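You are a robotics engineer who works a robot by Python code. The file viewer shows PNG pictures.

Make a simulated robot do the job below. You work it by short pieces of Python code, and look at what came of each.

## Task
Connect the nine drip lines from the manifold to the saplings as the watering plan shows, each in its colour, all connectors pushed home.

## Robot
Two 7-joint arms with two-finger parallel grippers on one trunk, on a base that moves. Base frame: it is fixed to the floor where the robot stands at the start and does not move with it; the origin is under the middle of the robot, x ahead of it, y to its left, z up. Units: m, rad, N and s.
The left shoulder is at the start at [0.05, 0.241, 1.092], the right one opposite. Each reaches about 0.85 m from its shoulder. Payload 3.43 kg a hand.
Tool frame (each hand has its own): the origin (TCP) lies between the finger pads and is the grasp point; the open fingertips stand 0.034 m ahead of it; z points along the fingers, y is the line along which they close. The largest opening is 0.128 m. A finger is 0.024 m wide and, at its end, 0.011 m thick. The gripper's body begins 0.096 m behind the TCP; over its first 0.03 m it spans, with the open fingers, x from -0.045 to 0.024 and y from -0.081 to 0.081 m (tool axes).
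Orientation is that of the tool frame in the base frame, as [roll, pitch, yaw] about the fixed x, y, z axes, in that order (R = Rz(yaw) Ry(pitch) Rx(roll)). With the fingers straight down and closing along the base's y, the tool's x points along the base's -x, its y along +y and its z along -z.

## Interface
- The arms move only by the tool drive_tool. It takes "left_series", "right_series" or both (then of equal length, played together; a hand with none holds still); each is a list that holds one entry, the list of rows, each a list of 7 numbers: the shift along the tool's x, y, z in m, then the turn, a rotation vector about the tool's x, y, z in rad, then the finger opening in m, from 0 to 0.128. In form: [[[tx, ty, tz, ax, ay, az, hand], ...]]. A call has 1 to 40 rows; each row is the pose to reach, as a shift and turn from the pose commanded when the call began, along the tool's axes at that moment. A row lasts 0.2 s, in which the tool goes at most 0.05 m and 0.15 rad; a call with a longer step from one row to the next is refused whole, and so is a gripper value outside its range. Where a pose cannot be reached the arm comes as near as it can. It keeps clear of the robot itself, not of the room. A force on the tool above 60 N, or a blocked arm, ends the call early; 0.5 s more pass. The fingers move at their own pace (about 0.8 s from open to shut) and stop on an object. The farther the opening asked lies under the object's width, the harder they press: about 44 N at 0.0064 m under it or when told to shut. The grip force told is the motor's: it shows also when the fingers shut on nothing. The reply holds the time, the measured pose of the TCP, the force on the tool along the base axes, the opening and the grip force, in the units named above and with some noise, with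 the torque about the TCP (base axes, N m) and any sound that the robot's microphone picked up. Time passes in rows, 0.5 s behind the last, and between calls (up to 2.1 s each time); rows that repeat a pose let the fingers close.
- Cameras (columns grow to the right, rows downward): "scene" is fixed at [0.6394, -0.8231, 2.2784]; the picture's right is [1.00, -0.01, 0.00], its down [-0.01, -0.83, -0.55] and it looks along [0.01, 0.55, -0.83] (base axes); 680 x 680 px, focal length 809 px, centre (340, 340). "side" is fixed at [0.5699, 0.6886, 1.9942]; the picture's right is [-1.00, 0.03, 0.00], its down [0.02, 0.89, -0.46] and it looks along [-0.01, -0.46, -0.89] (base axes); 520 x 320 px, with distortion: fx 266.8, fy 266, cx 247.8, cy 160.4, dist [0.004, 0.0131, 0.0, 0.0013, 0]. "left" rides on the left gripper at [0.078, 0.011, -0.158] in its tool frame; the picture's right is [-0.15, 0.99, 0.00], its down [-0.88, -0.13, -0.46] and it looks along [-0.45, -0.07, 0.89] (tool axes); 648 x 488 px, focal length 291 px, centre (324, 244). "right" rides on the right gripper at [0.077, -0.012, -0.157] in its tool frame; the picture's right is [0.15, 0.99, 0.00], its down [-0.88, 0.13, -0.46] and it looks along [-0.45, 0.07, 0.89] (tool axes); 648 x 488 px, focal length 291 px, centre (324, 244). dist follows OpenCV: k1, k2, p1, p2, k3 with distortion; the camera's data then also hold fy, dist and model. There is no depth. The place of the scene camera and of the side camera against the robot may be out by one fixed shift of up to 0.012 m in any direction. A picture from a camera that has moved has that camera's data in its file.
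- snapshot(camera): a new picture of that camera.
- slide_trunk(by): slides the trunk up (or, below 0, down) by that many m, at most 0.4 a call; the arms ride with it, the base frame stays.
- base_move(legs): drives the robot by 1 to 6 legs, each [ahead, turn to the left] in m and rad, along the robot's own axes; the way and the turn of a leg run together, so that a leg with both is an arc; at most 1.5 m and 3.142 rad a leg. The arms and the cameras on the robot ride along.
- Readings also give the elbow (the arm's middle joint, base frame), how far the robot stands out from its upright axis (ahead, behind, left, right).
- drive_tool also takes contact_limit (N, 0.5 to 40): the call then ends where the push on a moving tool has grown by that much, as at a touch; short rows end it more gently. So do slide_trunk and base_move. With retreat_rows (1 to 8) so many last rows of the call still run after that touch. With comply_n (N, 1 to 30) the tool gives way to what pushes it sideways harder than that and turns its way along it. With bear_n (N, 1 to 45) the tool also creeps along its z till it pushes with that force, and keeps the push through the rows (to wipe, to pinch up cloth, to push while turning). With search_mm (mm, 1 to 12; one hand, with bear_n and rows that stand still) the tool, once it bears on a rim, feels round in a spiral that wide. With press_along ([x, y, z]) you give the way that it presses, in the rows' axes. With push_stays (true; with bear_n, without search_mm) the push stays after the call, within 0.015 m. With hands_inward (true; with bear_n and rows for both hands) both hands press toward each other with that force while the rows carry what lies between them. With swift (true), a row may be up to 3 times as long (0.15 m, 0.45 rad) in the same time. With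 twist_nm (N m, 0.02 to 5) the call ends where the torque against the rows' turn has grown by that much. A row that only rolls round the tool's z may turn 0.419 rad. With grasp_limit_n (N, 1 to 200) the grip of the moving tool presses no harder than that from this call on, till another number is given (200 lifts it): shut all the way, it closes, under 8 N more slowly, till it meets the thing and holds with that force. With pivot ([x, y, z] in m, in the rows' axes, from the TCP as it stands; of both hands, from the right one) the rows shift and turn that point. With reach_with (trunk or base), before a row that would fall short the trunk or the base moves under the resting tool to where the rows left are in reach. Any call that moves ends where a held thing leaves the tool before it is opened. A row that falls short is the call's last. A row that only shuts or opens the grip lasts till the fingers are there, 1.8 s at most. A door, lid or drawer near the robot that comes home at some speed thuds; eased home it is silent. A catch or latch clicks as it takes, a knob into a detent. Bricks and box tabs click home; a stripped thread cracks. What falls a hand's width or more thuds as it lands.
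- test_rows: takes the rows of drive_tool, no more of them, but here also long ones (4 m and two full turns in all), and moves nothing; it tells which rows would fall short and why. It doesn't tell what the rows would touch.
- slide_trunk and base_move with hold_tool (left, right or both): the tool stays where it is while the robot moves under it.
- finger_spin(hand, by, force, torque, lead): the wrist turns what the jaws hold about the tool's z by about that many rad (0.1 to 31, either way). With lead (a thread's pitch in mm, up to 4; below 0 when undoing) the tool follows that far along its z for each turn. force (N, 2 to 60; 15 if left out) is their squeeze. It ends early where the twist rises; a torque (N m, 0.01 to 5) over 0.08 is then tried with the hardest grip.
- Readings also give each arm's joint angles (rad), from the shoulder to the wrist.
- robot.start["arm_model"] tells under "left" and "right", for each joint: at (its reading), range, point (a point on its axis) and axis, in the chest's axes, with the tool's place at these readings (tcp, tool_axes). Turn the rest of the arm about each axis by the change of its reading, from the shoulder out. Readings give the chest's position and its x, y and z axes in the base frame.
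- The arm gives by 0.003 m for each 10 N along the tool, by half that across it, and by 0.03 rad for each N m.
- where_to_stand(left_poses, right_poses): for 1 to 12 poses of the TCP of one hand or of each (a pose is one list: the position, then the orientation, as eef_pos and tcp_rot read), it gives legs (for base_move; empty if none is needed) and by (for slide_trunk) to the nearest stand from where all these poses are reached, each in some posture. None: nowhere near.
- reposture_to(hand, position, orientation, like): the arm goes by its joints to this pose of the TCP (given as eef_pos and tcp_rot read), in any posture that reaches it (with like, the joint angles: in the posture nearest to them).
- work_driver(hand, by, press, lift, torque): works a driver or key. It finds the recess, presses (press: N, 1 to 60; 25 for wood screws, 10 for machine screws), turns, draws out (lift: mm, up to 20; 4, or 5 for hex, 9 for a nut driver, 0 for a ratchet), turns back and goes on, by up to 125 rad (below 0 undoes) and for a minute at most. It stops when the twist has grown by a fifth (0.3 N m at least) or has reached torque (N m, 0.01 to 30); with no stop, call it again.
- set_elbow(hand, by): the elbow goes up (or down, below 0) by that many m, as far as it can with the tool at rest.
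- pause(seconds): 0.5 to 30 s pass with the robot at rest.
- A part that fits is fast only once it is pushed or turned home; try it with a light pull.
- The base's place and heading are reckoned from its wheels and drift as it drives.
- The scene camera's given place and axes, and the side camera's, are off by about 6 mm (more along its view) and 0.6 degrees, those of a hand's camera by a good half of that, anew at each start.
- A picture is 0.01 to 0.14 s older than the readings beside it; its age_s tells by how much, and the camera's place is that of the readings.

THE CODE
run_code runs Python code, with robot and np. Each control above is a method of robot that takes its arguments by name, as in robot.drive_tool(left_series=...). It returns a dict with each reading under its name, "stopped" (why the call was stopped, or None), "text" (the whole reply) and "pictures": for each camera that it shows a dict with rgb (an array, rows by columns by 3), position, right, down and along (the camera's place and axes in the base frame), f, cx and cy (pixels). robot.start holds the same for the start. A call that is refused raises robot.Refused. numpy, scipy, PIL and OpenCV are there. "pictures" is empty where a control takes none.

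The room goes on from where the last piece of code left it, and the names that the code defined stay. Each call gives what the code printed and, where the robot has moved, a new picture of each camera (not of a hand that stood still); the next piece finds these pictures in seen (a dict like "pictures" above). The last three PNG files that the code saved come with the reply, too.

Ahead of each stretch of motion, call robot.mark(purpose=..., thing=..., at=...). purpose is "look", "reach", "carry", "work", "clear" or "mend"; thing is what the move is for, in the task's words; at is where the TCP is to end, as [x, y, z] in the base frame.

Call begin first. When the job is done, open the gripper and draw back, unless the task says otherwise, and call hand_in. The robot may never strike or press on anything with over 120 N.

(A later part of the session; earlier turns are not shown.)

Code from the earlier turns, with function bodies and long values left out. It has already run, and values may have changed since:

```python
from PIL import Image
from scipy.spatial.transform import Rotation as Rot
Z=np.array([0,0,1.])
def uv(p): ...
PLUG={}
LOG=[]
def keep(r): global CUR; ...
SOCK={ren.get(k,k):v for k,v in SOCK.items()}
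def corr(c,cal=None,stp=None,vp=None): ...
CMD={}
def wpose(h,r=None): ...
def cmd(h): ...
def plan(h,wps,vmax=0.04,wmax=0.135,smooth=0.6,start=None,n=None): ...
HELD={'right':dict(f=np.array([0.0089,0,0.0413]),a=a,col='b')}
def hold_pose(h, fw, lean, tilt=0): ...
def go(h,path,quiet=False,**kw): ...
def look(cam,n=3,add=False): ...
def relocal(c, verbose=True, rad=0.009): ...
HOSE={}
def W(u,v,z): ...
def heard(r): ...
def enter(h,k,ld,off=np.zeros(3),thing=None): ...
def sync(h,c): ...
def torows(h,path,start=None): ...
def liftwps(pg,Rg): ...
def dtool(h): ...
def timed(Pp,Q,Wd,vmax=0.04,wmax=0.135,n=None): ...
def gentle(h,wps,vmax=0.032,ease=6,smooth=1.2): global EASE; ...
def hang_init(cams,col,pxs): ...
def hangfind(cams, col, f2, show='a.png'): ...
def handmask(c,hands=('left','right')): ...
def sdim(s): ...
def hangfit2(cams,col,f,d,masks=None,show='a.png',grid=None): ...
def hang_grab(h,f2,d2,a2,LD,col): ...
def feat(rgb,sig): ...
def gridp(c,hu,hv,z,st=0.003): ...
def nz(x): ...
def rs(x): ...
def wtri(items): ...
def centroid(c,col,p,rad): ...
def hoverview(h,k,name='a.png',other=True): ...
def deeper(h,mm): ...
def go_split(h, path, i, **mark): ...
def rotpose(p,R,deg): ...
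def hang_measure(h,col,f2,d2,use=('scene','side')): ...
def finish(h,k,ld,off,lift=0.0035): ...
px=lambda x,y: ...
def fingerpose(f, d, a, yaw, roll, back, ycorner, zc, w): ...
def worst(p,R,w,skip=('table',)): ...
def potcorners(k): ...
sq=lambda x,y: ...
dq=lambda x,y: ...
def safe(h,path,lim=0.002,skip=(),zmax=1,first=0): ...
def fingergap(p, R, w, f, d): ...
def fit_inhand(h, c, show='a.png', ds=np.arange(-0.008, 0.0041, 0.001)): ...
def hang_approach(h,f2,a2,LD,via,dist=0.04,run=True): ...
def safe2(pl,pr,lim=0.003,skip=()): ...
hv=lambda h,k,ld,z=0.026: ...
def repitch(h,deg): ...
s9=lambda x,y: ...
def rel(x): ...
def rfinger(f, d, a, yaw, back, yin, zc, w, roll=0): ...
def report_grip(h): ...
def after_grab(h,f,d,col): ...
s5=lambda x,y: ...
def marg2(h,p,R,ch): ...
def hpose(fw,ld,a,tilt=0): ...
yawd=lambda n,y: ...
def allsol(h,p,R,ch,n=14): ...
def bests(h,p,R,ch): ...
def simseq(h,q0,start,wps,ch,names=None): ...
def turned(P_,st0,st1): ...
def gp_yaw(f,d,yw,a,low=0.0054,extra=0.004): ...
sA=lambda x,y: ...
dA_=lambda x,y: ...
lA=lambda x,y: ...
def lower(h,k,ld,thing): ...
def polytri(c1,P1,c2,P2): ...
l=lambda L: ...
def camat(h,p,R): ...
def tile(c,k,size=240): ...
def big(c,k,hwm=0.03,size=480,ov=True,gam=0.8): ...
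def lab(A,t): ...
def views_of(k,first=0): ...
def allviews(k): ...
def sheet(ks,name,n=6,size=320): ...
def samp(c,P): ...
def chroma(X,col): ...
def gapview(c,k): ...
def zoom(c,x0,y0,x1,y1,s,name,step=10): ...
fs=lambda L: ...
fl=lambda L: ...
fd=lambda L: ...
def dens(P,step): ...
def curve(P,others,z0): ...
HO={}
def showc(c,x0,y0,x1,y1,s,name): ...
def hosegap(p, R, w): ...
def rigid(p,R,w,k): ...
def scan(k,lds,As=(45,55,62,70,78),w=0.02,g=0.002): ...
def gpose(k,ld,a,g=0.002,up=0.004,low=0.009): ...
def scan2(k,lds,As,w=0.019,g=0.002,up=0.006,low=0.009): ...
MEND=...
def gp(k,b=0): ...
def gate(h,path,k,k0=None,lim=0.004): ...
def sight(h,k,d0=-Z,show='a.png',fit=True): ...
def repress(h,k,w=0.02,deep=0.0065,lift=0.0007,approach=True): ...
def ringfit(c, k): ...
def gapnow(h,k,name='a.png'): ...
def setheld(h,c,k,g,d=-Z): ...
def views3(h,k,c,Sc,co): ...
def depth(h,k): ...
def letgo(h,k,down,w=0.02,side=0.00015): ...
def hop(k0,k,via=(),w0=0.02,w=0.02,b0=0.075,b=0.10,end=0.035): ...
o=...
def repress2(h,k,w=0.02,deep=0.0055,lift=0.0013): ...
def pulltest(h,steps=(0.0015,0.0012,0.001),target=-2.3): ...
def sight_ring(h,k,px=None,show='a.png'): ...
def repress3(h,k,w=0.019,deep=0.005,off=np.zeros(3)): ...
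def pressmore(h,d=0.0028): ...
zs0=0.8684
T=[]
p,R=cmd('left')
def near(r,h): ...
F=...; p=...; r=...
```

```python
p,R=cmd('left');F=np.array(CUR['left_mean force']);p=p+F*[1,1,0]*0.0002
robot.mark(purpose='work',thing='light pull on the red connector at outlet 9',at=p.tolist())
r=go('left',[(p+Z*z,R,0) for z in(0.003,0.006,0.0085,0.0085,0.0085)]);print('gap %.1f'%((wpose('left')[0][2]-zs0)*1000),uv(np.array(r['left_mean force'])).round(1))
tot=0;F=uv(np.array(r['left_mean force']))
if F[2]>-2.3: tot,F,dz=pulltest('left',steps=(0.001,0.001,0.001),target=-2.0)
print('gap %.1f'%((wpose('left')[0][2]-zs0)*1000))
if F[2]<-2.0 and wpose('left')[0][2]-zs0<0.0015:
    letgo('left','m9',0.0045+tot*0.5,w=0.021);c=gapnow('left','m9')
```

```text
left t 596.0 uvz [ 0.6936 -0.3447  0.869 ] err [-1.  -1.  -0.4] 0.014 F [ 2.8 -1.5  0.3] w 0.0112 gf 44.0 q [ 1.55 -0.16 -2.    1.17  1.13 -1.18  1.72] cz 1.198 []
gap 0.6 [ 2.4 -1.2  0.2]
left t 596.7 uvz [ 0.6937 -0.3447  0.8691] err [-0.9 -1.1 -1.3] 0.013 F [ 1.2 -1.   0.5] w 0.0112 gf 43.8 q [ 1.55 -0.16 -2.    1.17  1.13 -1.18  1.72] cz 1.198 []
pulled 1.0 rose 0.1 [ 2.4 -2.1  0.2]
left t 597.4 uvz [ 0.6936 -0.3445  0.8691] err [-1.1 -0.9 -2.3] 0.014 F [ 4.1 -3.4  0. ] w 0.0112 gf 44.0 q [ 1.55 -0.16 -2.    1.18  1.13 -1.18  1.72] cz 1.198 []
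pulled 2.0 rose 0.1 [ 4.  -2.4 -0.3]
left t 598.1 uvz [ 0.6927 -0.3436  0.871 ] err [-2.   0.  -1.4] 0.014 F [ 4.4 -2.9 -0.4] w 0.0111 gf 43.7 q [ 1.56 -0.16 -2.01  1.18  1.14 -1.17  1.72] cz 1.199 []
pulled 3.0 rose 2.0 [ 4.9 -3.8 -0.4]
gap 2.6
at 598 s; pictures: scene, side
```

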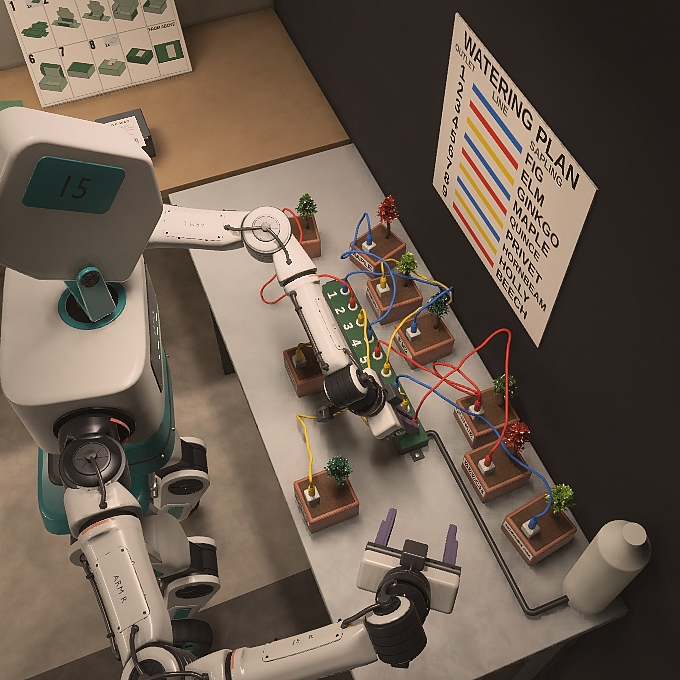

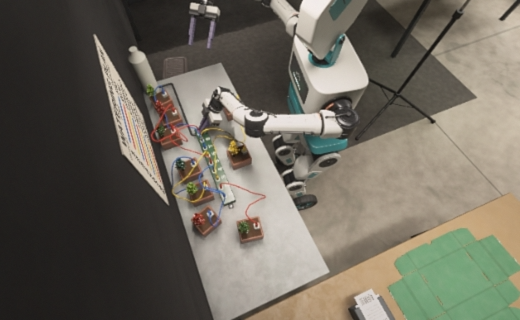

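```python
robot.mark(purpose='mend',thing='lift the loose red connector clear of outlet 9',at=(cmd('left')[0]+Z*0.017).tolist())
held=False
for i in range(3):
    p,R=cmd('left');F=np.array(CUR['left_mean force']);r=go('left',[(p+Z*0.0015+F*[1,1,0]*0.00025,R,0)]*3,quiet=True);F=uv(np.array(r['left_mean force']));print('gap %.1f'%((wpose('left')[0][2]-zs0)*1000),F.round(1),np.round(r['left_ft_torque'],2),heard(r))
    if F[2]<-2.5: held=True;break
c=gapnow('left','m9');print(held)
```

```text
gap 3.0 [ 4.5 -1.6 -0.4] [-0.02 -0.07 -0.01] []
gap 6.5 [ 0.1  1.  -0.3] [0.05 0.17 0.05] []
left t 600.4 uvz [ 0.694  -0.3439  0.8781] err [-3.   0.8  1.2] 0.006 F [-2.9  2.1 -0.4] w 0.011 gf 43.8 q [ 1.57 -0.17 -2.    1.16  1.16 -1.18  1.7 ] cz 1.2004 ['heard: pop']
gap 9.7 [-2.5  2.1 -0.1] [0.02 0.18 0.03] ['heard: pop']
gap None
False
at 600 s; pictures: scene, left, side, a.png
```

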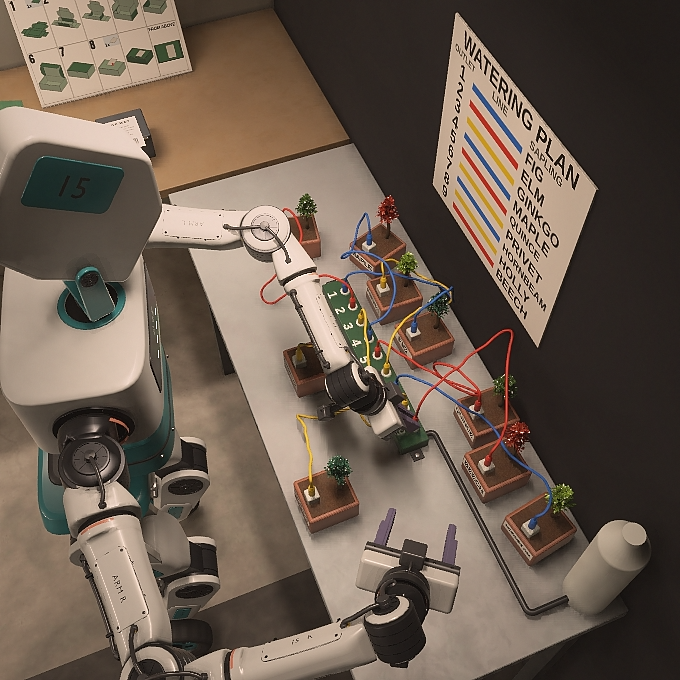

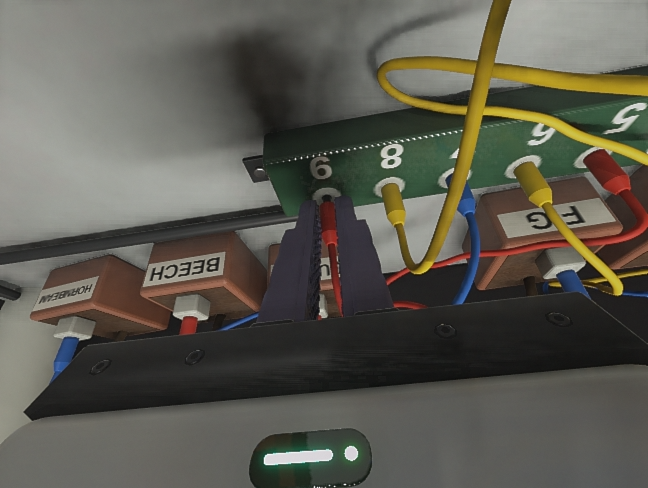

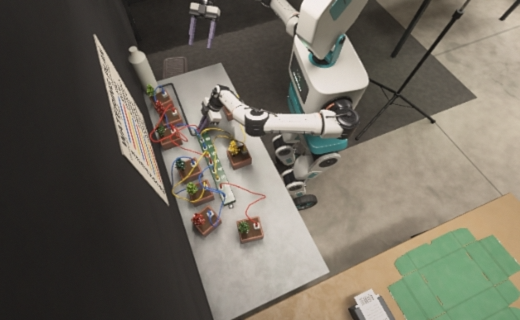

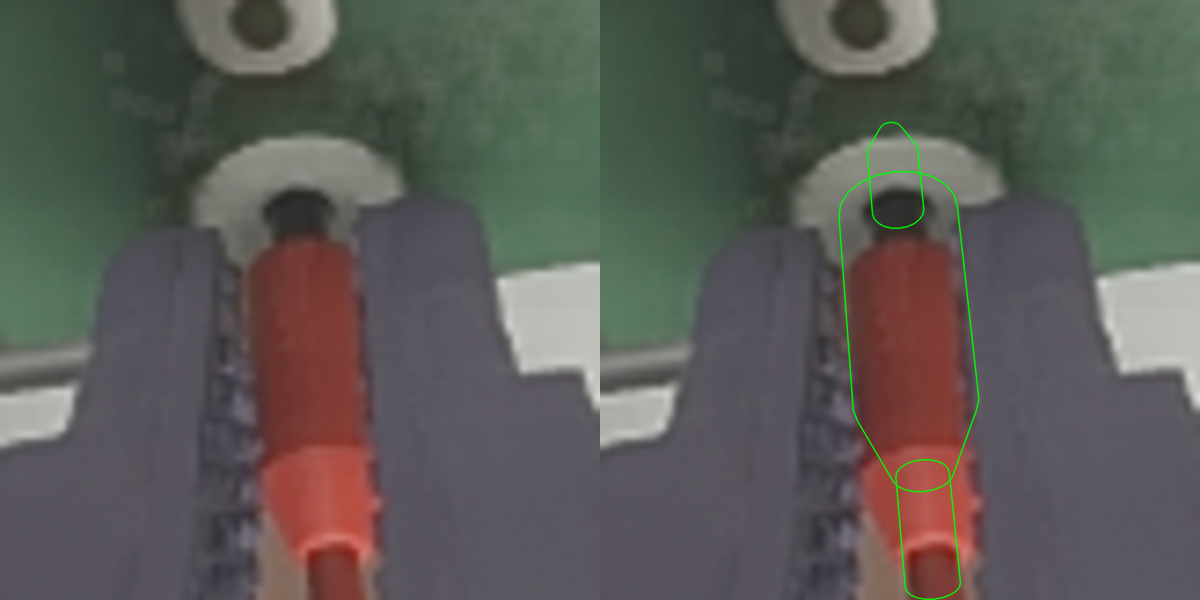

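```python
def held_from_fk(h,k,r):
    # the connector's place in the fingers, from a reading taken while it sat on its seat
    global CUR
    o=CUR;CUR=r;p,R=wpose(h);CUR=o;return p,R
rs=[x for x in LOG if abs(x['time_s']-587.0)<0.05][0];pS,RS=held_from_fk('left','m9',rs);print(uv(pS))
setheld('left',c,'m9',0.0097);ft=RS.T@(SOCK['m9']-pS);print('by FK',(ft*1000).round(1))
HELD['left']['f']=(HELD['left']['f']+ft*[1,0,1])/2
p,R=cmd('left');F=np.array(CUR['left_mean force']);p=p+F*[1,1,0]*0.0004
r=go('left',[(p+Z*0.005,R,0),(p+Z*0.010,R,0),(p+Z*0.012,R,0)]);PLUG.pop('m9')
cL,Sc,cR=hoverview('left','m9');cR=relocal(look('right',10));views3('left','m9',cL,Sc,cR);print('FK offset from seat',(uv(wpose('left')[0]-pS)*1000).round(1))
```

```text
[ 0.6937 -0.3435  0.8685]
in hand [ 1.4 -0.1 43.5] 58.8 side tilt 0.2
front corner behind face 2.6 off axis 14.0
low corner behind face 15.1 off axis -6.5
by FK [ 1.5 -0.8 43.6]
left t 601.3 uvz [ 0.6941 -0.343   0.8901] err [-1.9  0.9  1.2] 0.006 F [ 0.1  0.5 -0.5] w 0.011 gf 43.9 q [ 1.59 -0.15 -1.98  1.19  1.16 -1.2   1.7 ] cz 1.2003 []
left 1 {'m9': (0.9, -0.7)}
relocal left 1 [ 0.3 -0.4  0.2 -0.3 -0.6 -0.5] res 0.03
f-sock [ 0.2805  1.3886 21.463 ] dir [ 0.0037 -0.0059 -1.    ]
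relocal right 1 [ 0.  -0.  -0.1 -0.3  0.  -0. ] res 0.01
relocal right 1 [ 0.  -0.  -0.1 -0.3  0.  -0. ] res 0.01
f-sock [ 0.3  1.4 21.5]
FK offset from seat [ 0.4  0.5 21.6]
at 601 s; pictures: scene, left, side, a.png
```

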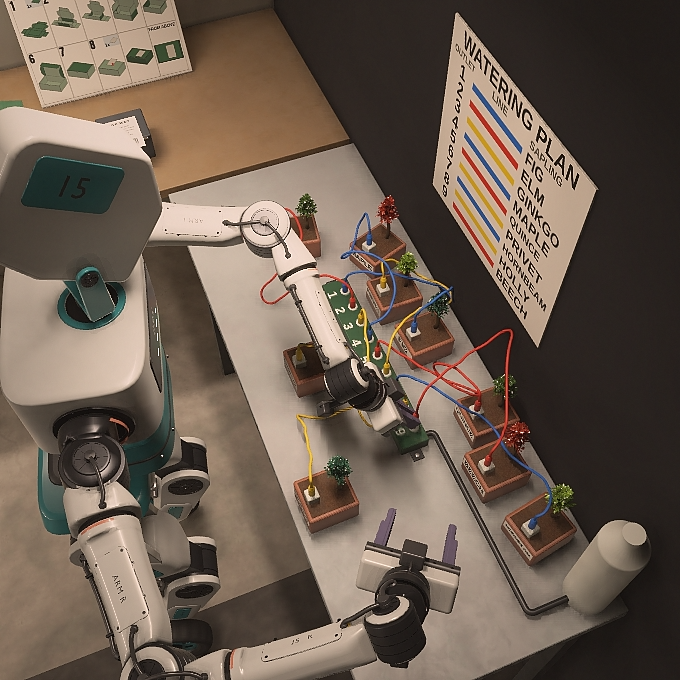

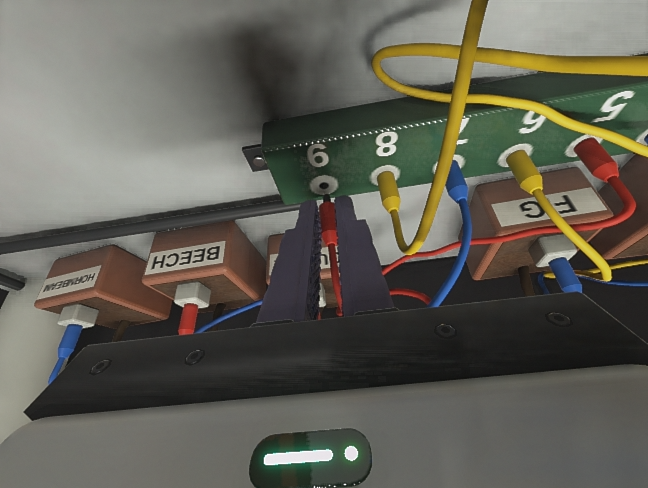

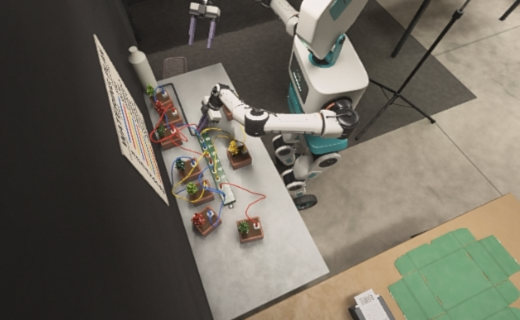

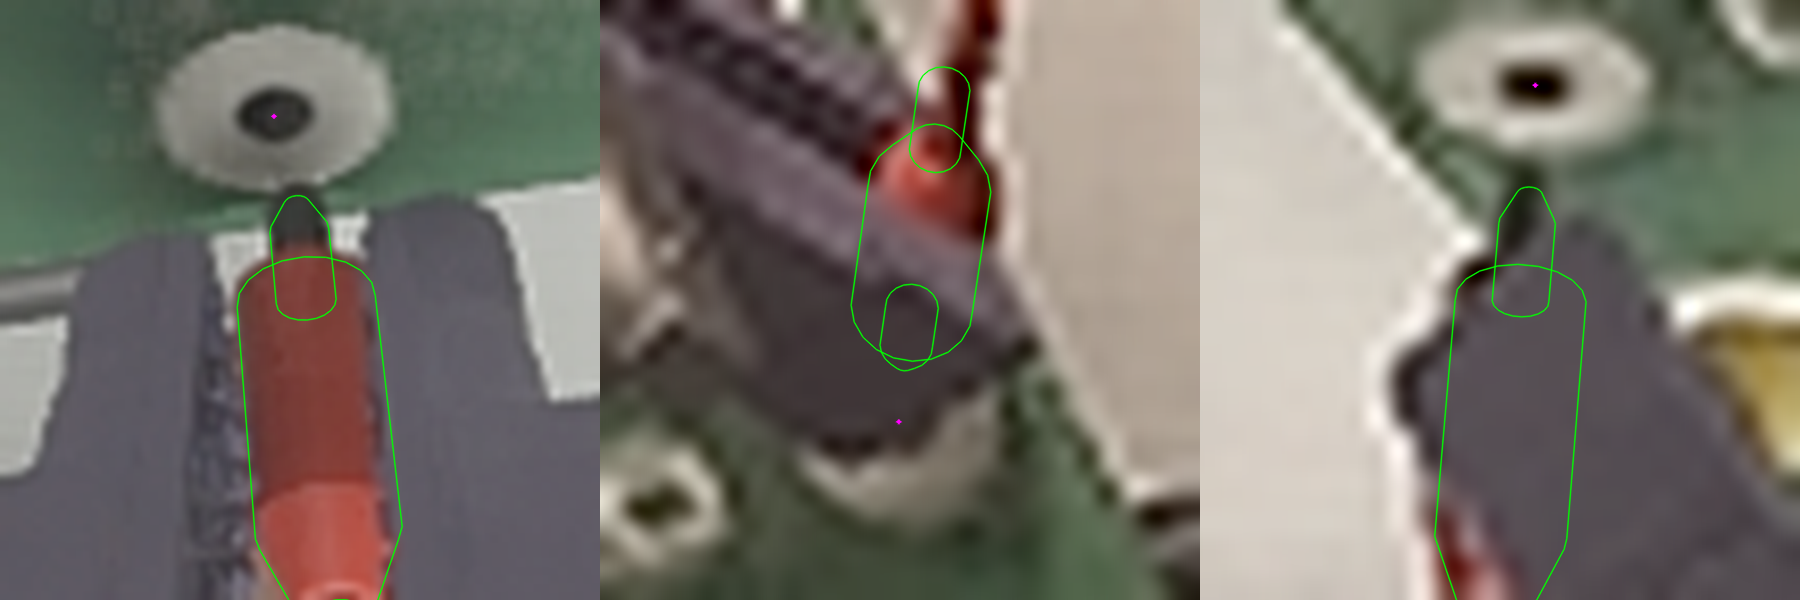

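```python
HELD['left']['f']=HELD['left']['f']+dtool('left')*0.001;deeper('left',0.5);report_grip('left');sync('left',cL)
def repush(h,k,ld,thing):
    r,pi_,Ri=enter(h,k,ld,thing=thing);c=depth(h,k) if k[1:].isdigit() else None
    if r['stopped'] or r[h+'_contact_force'][2]>4.5: print('NOT IN');return None
    r=go(h,[(pi_+Z*z,Ri,0) for z in(0.002,0.001,0.001)]);F1=r[h+'_mean force'][2];print('ramp force',F1)
    r=go(h,[(pi_+Z*z,Ri,0) for z in(-0.0015,-0.004,-0.0065,-0.0065,-0.0065)],contact_limit=25);print(uv(np.array(r[h+'_mean force'])).round(1))
    return pi_,Ri,F1
o=repush('left','m9',179,'red drip line into outlet 9');c=gapnow('left','m9') if 'm9' in PLUG else None
if o: PLUG['m9']='r';c=gapnow('left','m9');zs0=wpose('left')[0][2]
```

```text
front corner behind face 4.0 off axis 14.4
low corner behind face 16.4 off axis -6.1
left t 602.9 uvz [ 0.6933 -0.3452  0.8762] err [-0.1 -0.7  1.3] 0.009 F [-2.5  1.4  1.7] w 0.0111 gf 44.1 q [ 1.56 -0.18 -1.99  1.14  1.16 -1.2   1.69] cz 1.2004 []
f-sock [-0.7  0.   6.3] mean F [-2.5  1.4  1.7]
left t 603.5 uvz [ 0.6933 -0.3439  0.873 ] err [-0.2  0.6  2.1] 0.008 F [-1.8  0.7  7.3] w 0.0111 gf 44.1 q [ 1.55 -0.18 -2.    1.14  1.14 -1.19  1.7 ] cz 1.2 []
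Traceback (most recent call last):
  File "code289", line 8, in <module>
    o=repush('left','m9',179,'red drip line into outlet 9');c=gapnow('left','m9') if 'm9' in PLUG else None
  File "code289", line 5, in repush
    r=go(h,[(pi_+Z*z,Ri,0) for z in(0.002,0.001,0.001)]);F1=r[h+'_mean force'][2];print('ramp force',F1)
                                                            ~^^^^^^^^^^^^^^^^^
KeyError: 'left_mean force'
at 604 s; pictures: scene, left, side
```

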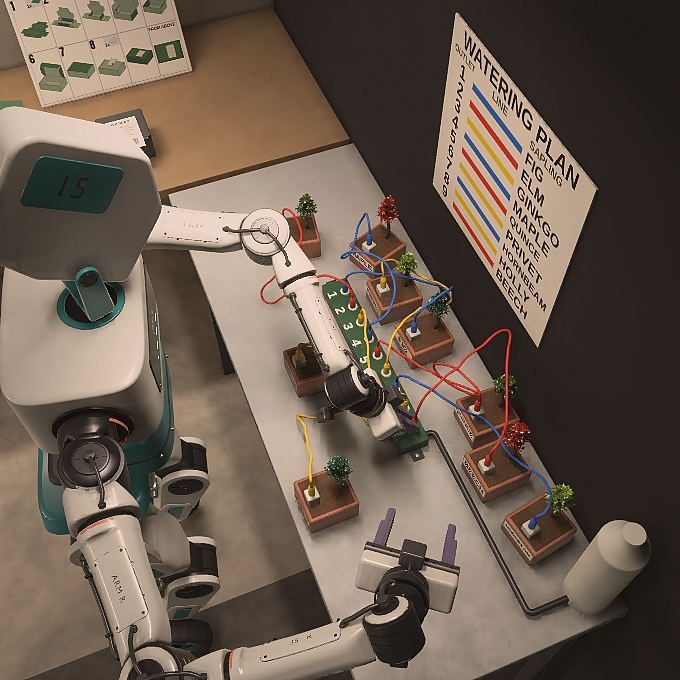

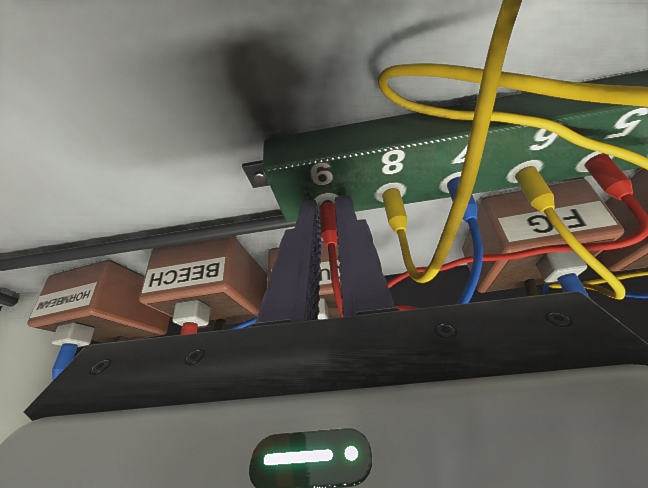

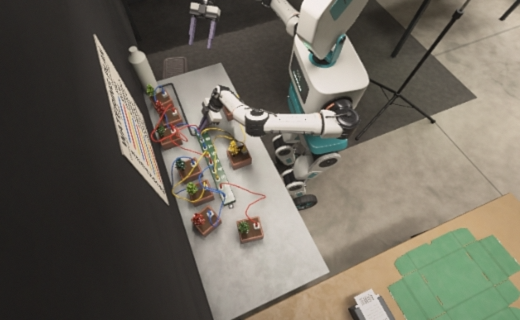

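```python
mF=lambda r,h:uv(np.array(r.get(h+'_mean force',r[h+'_contact_force'])))
pi_,Ri=hold_pose('left',SOCK['m9'],179)
r=go('left',[(pi_+Z*z,Ri,0) for z in(-0.0015,-0.004,-0.0065,-0.0075,-0.0075,-0.0075)],contact_limit=25);print(mF(r,'left').round(1));PLUG['m9']='r';zs0=wpose('left')[0][2]
if any('snap' in x for x in heard(r)):
    robot.mark(purpose='work',thing='light pull on the red connector at outlet 9',at=pi_.tolist())
    r=go('left',[(pi_+Z*z,Ri,0) for z in(-0.0045,-0.0015,0.0005,0.0005,0.0005)]);F=mF(r,'left');print('gap %.1f'%((wpose('left')[0][2]-zs0)*1000),F.round(1));tot=0
    if F[2]>-2.0: tot,F,dz=pulltest('left',steps=(0.001,0.001,0.001),target=-2.0)
    print('gap %.1f'%((wpose('left')[0][2]-zs0)*1000))
    if F[2]<-2.0 and wpose('left')[0][2]-zs0<0.0015:
        letgo('left','m9',0.005+tot,w=0.021)
c=gapnow('left','m9')
```

```text
left t 604.9 uvz [ 0.6917 -0.3455  0.869 ] err [-1.8 -1.   6.6] 0.011 F [-5.3  2.6 14.7] w 0.0111 gf 44.3 q [ 1.54 -0.18 -2.    1.14  1.13 -1.19  1.71] cz 1.2009 ['heard: snap']
[-5.6  1.9 14.5]
left t 606.0 uvz [ 0.6921 -0.3453  0.8692] err [-1.4 -0.8 -1.2] 0.001 F [-0.7 -2.1 -0.1] w 0.0111 gf 44.4 q [ 1.54 -0.17 -2.    1.15  1.14 -1.19  1.7 ] cz 1.1993 []
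gap 0.2 [-0.3 -1.5  0. ]
left t 606.7 uvz [ 0.6922 -0.3455  0.8693] err [-1.3 -1.  -2.1] 0.002 F [-0.6 -0.4 -2.8] w 0.0111 gf 44.2 q [ 1.54 -0.17 -1.99  1.14  1.14 -1.19  1.7 ] cz 1.1994 []
pulled 1.0 rose 0.1 [-0.3 -1.3 -2.7]
gap 0.3
left t 607.6 uvz [ 0.694  -0.345   0.8651] err [ 0.5 -0.3 -0.3] 0.003 F [0.4 0.4 0.5] w 0.0211 gf 0.0 q [ 1.56 -0.18 -2.02  1.14  1.16 -1.17  1.71] cz 1.1954 []
gap (array([-0.5, -0.5, -0.6]), np.float64(37.90064986724789), np.float64(0.011300000000000011))
at 608 s; pictures: scene, left, side, a.png
```

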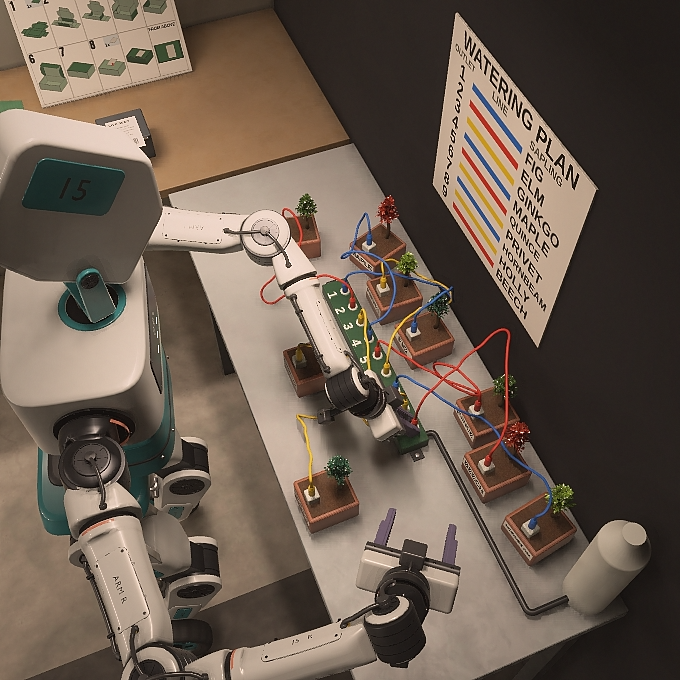

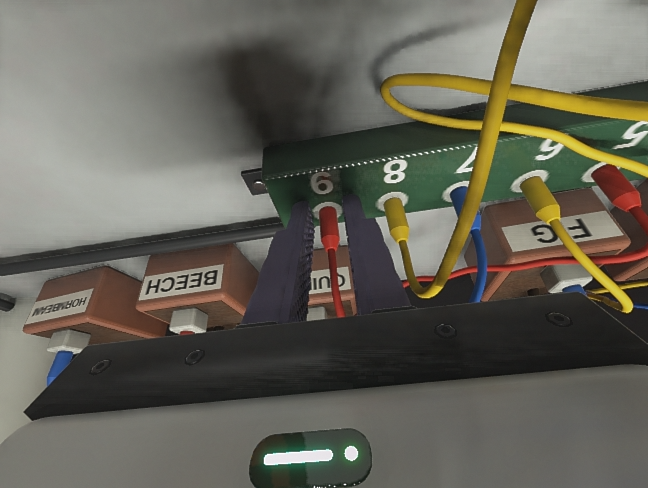

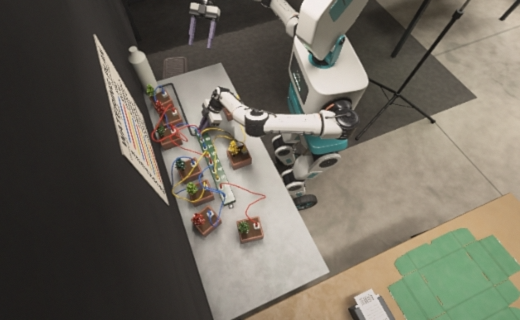

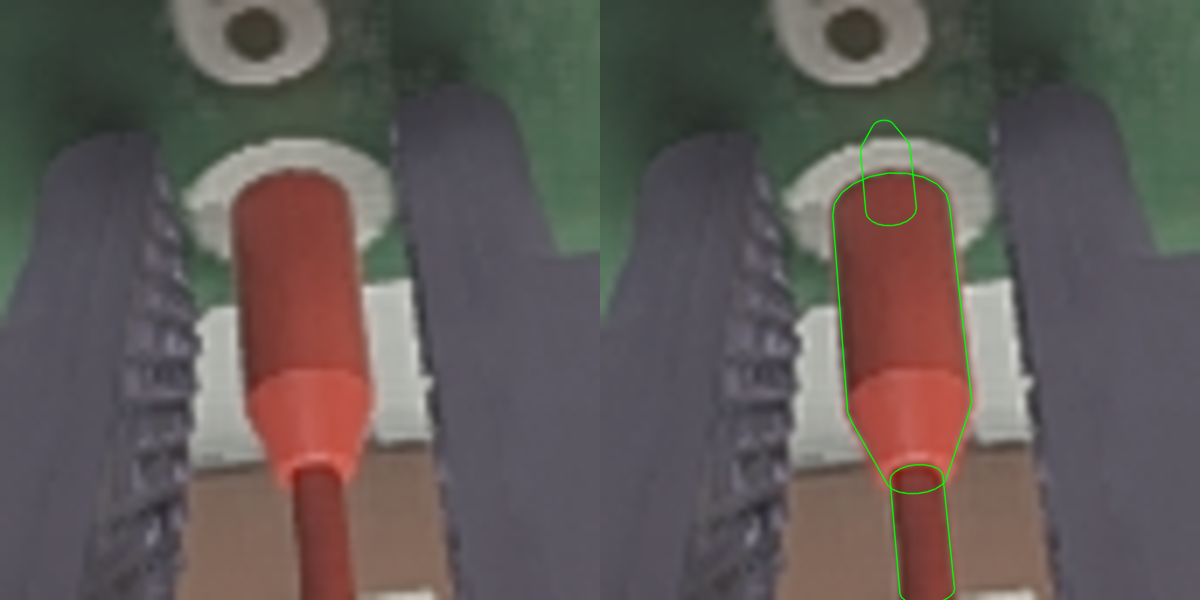

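```python
Sc=corr(look('scene',10));Sd=corr(look('side',10))
HOSE['b7']=[W(0.715,-0.253,0.865),W(0.72,-0.253,0.89),W(0.735,-0.265,0.90),W(0.76,-0.31,0.905),W(0.79,-0.38,0.915),W(0.815,-0.46,0.91)]
HOSE['y6b']=[W(0.782,-0.033,0.915),W(0.785,-0.028,0.94),W(0.80,-0.005,0.945),W(0.83,0.0,0.92),W(0.88,-0.02,0.88)]
HOSE['b1b']=[W(0.794,-0.162,0.915),W(0.80,-0.165,0.945),W(0.83,-0.17,0.97),W(0.87,-0.16,0.97)]
HP=np.vstack([dens(np.array(v),0.002) for v in HOSE.values()]);HN=np.concatenate([[k]*len(dens(np.array(v),0.002)) for k,v in HOSE.items()])
HOs=HO;HO={k:np.array(v) for k,v in HOSE.items()};showc(Sc,250,200,520,470,5,'a.png');showc(Sd,150,110,280,250,8,'b.png');HO=HOs
scan2('m8',(150,165,180,195,210),(55,62,68,75),up=0.005,g=0.001)
scan2('m6',(60,72,84,190,205,220),(62,68,74,80),up=0.007,g=0.001)
scan2('privet',(110,130,150,165,180,195),(55,62,68,75),up=0.005,g=0.001)
```

```text
m8 150  | 55:  -9 y8   9 plug_m7 | 62: -11 y8  10 plug_m7 | 68: -10 y8  10 plug_m7 | 75:  -8 y8   9 plug_m7
m8 165  | 55:  -3 y8  15 plug_m7 | 62:  -3 y8  14 plug_m7 | 68:  -2 y8  14 plug_m7 | 75:  -1 y8  15 plug_m7
m8 180  | 55:   3 y8  18 plug_m7 | 62:   4 y8  17 plug_m7 | 68:   4 y8  17 plug_m7 | 75:   3 y8  16 plug_m7
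m8 195  | 55:  -9 y8  15 plug_m9 | 62:  -7 y8  14 plug_m9 | 68:  -4 y8  14 plug_m9 | 75:  -2 y8  15 plug_m9
m8 210  | 55:  -6 y8 -18 tree_holl | 62: -10 y8   6 tree_holl | 68: -11 y8  10 plug_m9 | 75:  -8 y8   9 plug_m9
m6 60  | 62: -11 r5 -10 tree_fig | 68:  -8 r5  -0 plug_m5 | 74:  -4 r5   5 plug_m5 | 80:  -1 r5  10 plug_m5
m6 72  | 62: -11 r5  -3 plug_m5 | 68: -11 r5   2 plug_m5 | 74:  -7 r5   8 plug_m5 | 80:  -4 r5  14 plug_m5
m6 84  | 62: -11 r5   1 plug_m5 | 68: -11 y6   6 plug_m5 | 74:  -9 y6   4 tree_gink | 80:  -6 r5   5 tree_gink
m6 190  | 62:   5 y6 -25 tree_gink | 68:   5 y6 -17 tree_gink | 74:   4 y6  -2 tree_gink | 80:   3 y6  13 tree_gink
m6 205  | 62:   6 y6  -0 tree_gink | 68:   5 y6  -3 tree_gink | 74:   5 y6  -2 tree_gink | 80:   4 y6   4 tree_gink
m6 220  | 62:   6 y6   5 plug_m7 | 68:   6 y6   5 plug_m7 | 74:   6 y6   6 plug_m7 | 80:   6 y6   8 plug_m7
privet 110  | 55:  -8 b1  13 tree_mapl | 62:  -8 b1  12 tree_priv | 68:  -8 b1  12 tree_priv | 75: -11 y6b  11 tree_priv
privet 130  | 55: -10 b4  16 tree_priv | 62: -11 b4  17 tree_priv | 68: -11 b4  16 tree_priv | 75: -11 b4  15 tree_priv
privet 150  | 55:  -8 b1  20 tree_priv | 62:  -8 b1  21 tree_priv | 68:  -8 b1  22 tree_priv | 75:  -8 b1  21 tree_priv
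privet 165  | 55:  -6 b1  24 tree_priv | 62:  -6 b1  25 tree_priv | 68:  -6 b1  26 tree_priv | 75:  -6 b1  25 tree_priv
privet 180  | 55:  -5 b1  27 tree_priv | 62:  -5 b1  28 tree_priv | 68:  -5 b1  28 tree_priv | 75:  -5 b1  28 tree_priv
privet 195  | 55:  -4 b1  12 tree_gink | 62:  -4 b1  24 tree_priv | 68:  -4 b1  25 tree_priv | 75:  -4 b1  25 tree_priv
at 608 s; pictures: a.png, b.png
```

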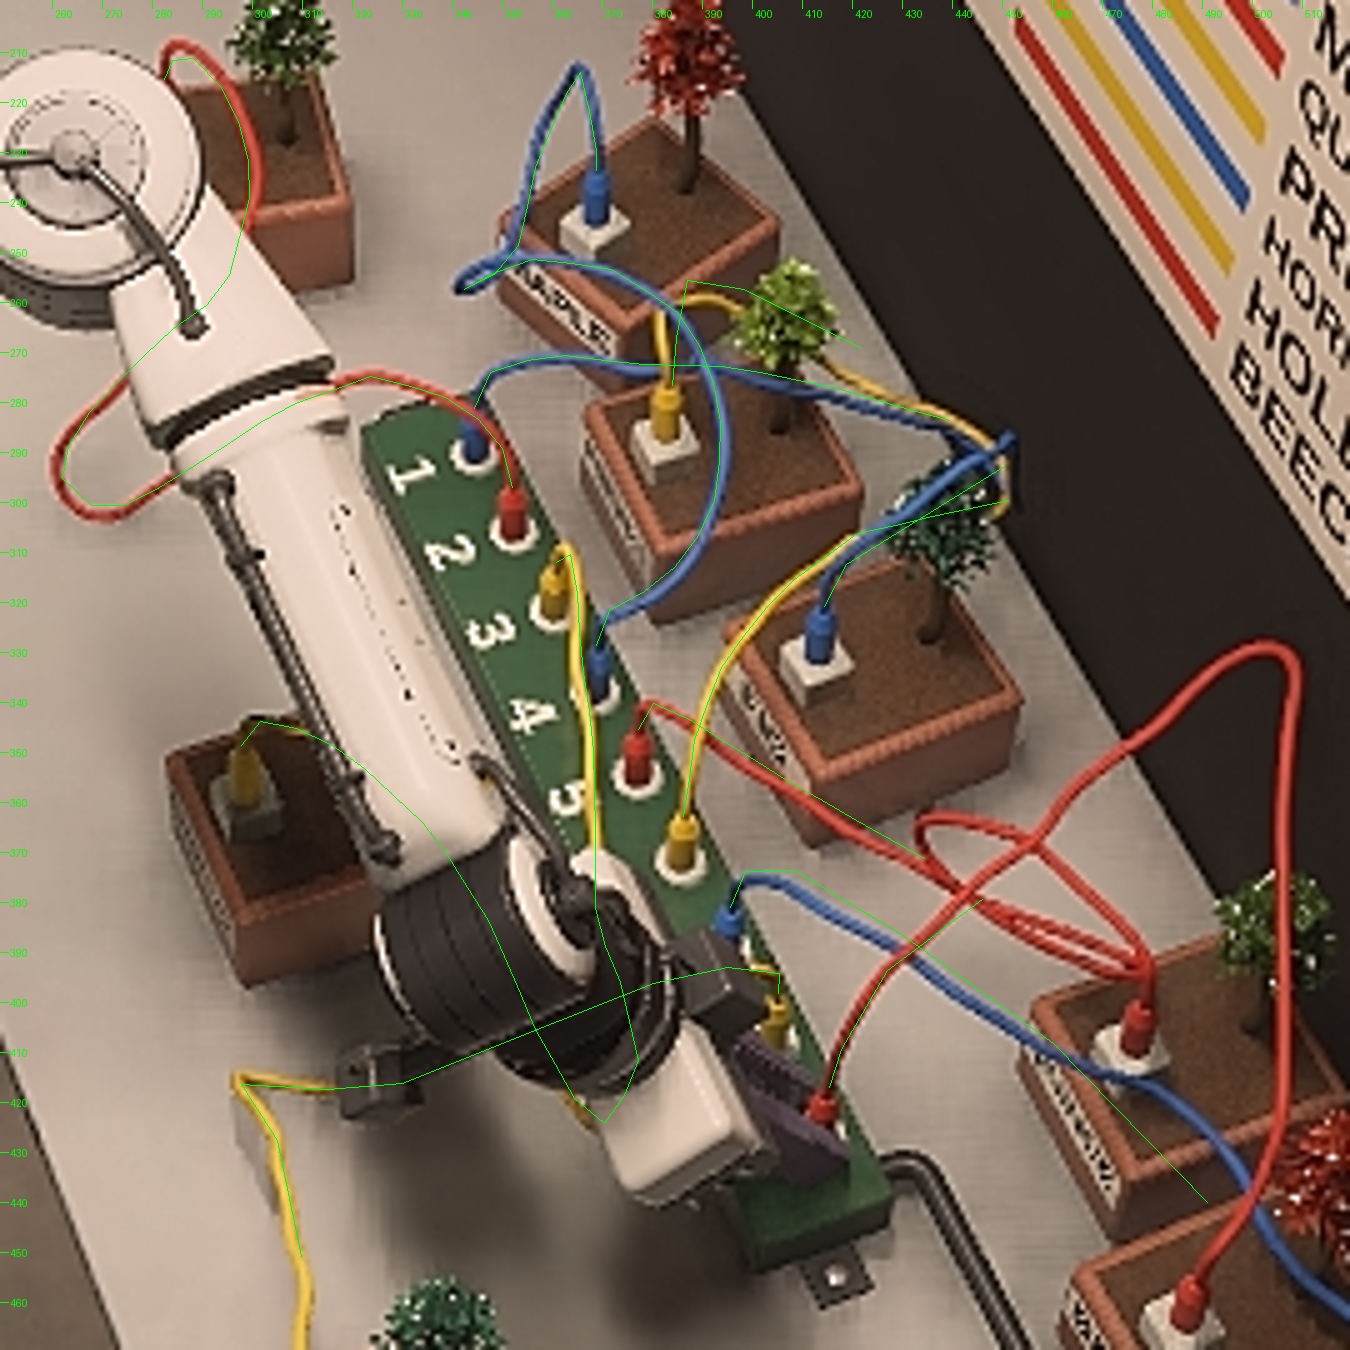

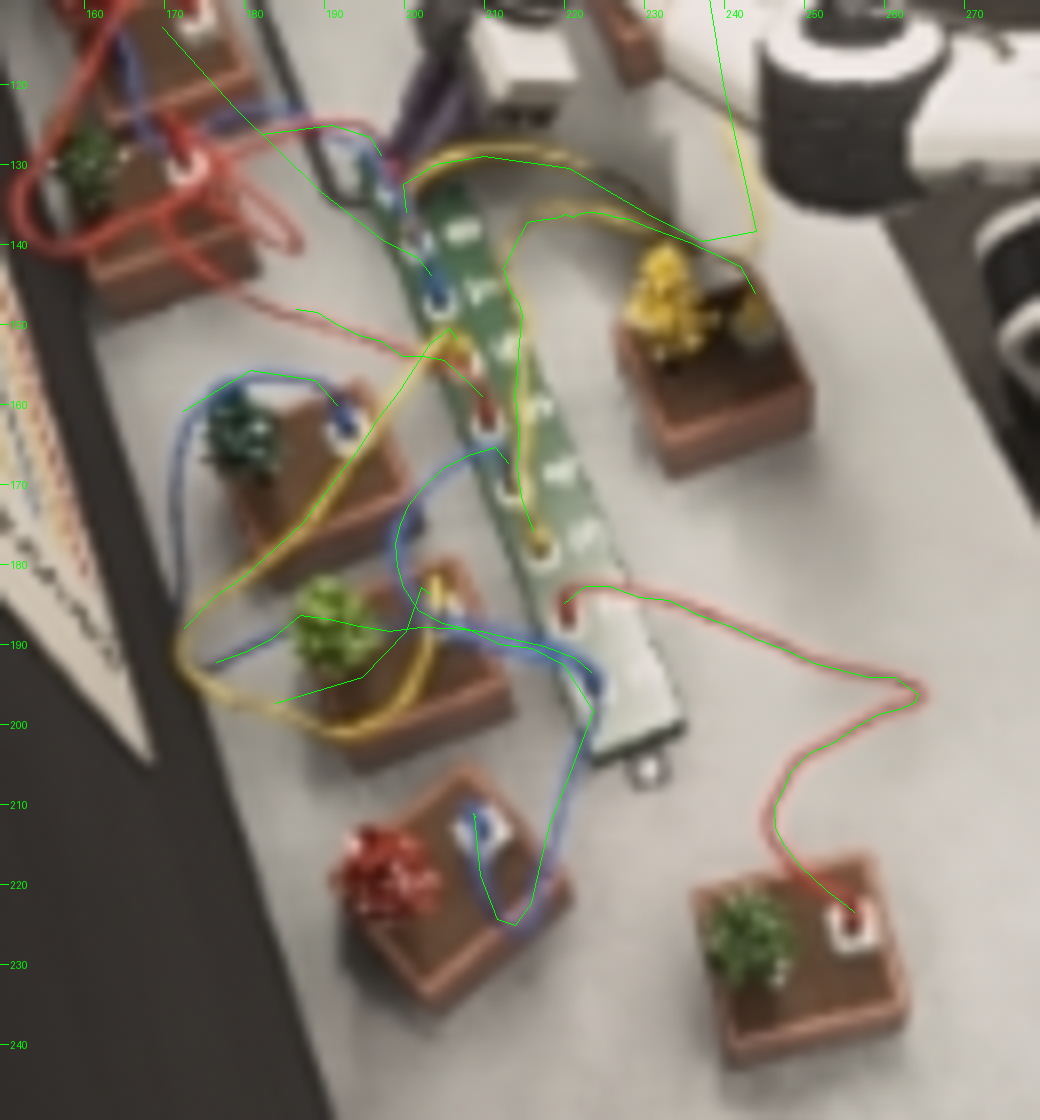

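```python
MEND['m8']=(179,64,0.0011,0.005);MEND['m6']=(190,80,0.0011,0.007)
p,R=cmd('left')
pa=plan('left',[(p-R[:,2]*0.095,R,0.021),(*gp('m8',0.105),0.021),(*gp('m8',0.035),0.021)],vmax=0.03,smooth=0.45)
for p,R,w in pa: print(uv(p).round(3),'%.3f %s'%hosegap(p,R,w),'%.3f %s'%rigid(p,R,w,'m9'))
if gate('left',pa,'m8','m9'):
    robot.mark(purpose='mend',thing='yellow drip line connector at outlet 8, 1 mm proud',at=gp('m8')[0].tolist())
    r=go('left',pa)
    c1=sight_ring('left','m8');print(uv(CMD['left'][0]),uv(wpose('left')[0]),uv(gp('m8',0.035)[0]))
    c0=corr(look('left',10));T=[]
    for k in('m9','m8','m7','m6'):
        cc=ringfit(c0,k);print(k,gapview(cc,k));T.append(lab(big(cc,k,hwm=0.035,ov=False,size=400,gam=0.7),k))
    for k in('beech','quince','fig','privet'):
        try:T.append(lab(big(c0,k,hwm=0.035,ov=False,size=400,gam=0.7),k))
        except Exception as e:T.append(np.zeros((400,400,3),np.uint8))
    Image.fromarray(np.vstack([np.hstack(T[:4]),np.hstack(T[4:])])).save('b.png')
```

```text
[ 0.687 -0.345  0.876] 0.012 r9 0.018 plug_m8
[ 0.672 -0.344  0.9  ] 0.015 y8 0.023 plug_m8
[ 0.658 -0.343  0.925] 0.020 y8 0.034 plug_m8
[ 0.649 -0.331  0.948] 0.014 y8 0.047 plug_m8
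[ 0.655 -0.306  0.955] 0.012 y8 0.046 plug_m8
[ 0.669 -0.298  0.933] 0.006 y8 0.024 plug_m8
[ 0.679 -0.298  0.913] 0.006 y8 0.010 plug_m8
[ 0.683 -0.298  0.904] 0.006 y8 0.007 plug_m8
hose gap 0.006 y8 at row 7
[[ 0.    1.55 -0.15 -1.95  1.19  1.11 -1.24  1.71  0.    0.07]
 [ 3.    1.63 -0.05 -1.77  1.44  1.13 -1.45  1.74  0.    0.14]
 [ 7.    1.52  0.05 -1.76  1.38  1.09 -1.37  1.61  0.    0.09]] maxerr 0.0 minclear 0.07
8 rows; least clearance 0.019 plug_m7 at row 7
left t 609.6 uvz [ 0.6831 -0.3004  0.905 ] err [ 0.  -2.1  1. ] 0.005 F [0.5 0.5 1. ] w 0.0211 gf 0.0 q [ 1.64  0.   -1.93  1.36  1.24 -1.24  1.66] cz 1.1981 []
shift [-0.5  0.  -0.4]
[ 0.683  -0.3007  0.9056] [ 0.6831 -0.3004  0.905 ] [ 0.6831 -0.2983  0.904 ]
m9 (array([-0.2, -0.2, -0.4]), np.float64(46.02535700041176), np.float64(0.01090000000000001))
m8 None
m7 (array([-0.5, -0.1, -0. ]), np.float64(46.929676593084615), np.float64(0.010800000000000011))
m6 (array([0.6, 0.9, 0.7]), np.float64(44.49601174282523), np.float64(0.01090000000000001))
at 610 s; pictures: scene, left, side, a.png, b.png
```

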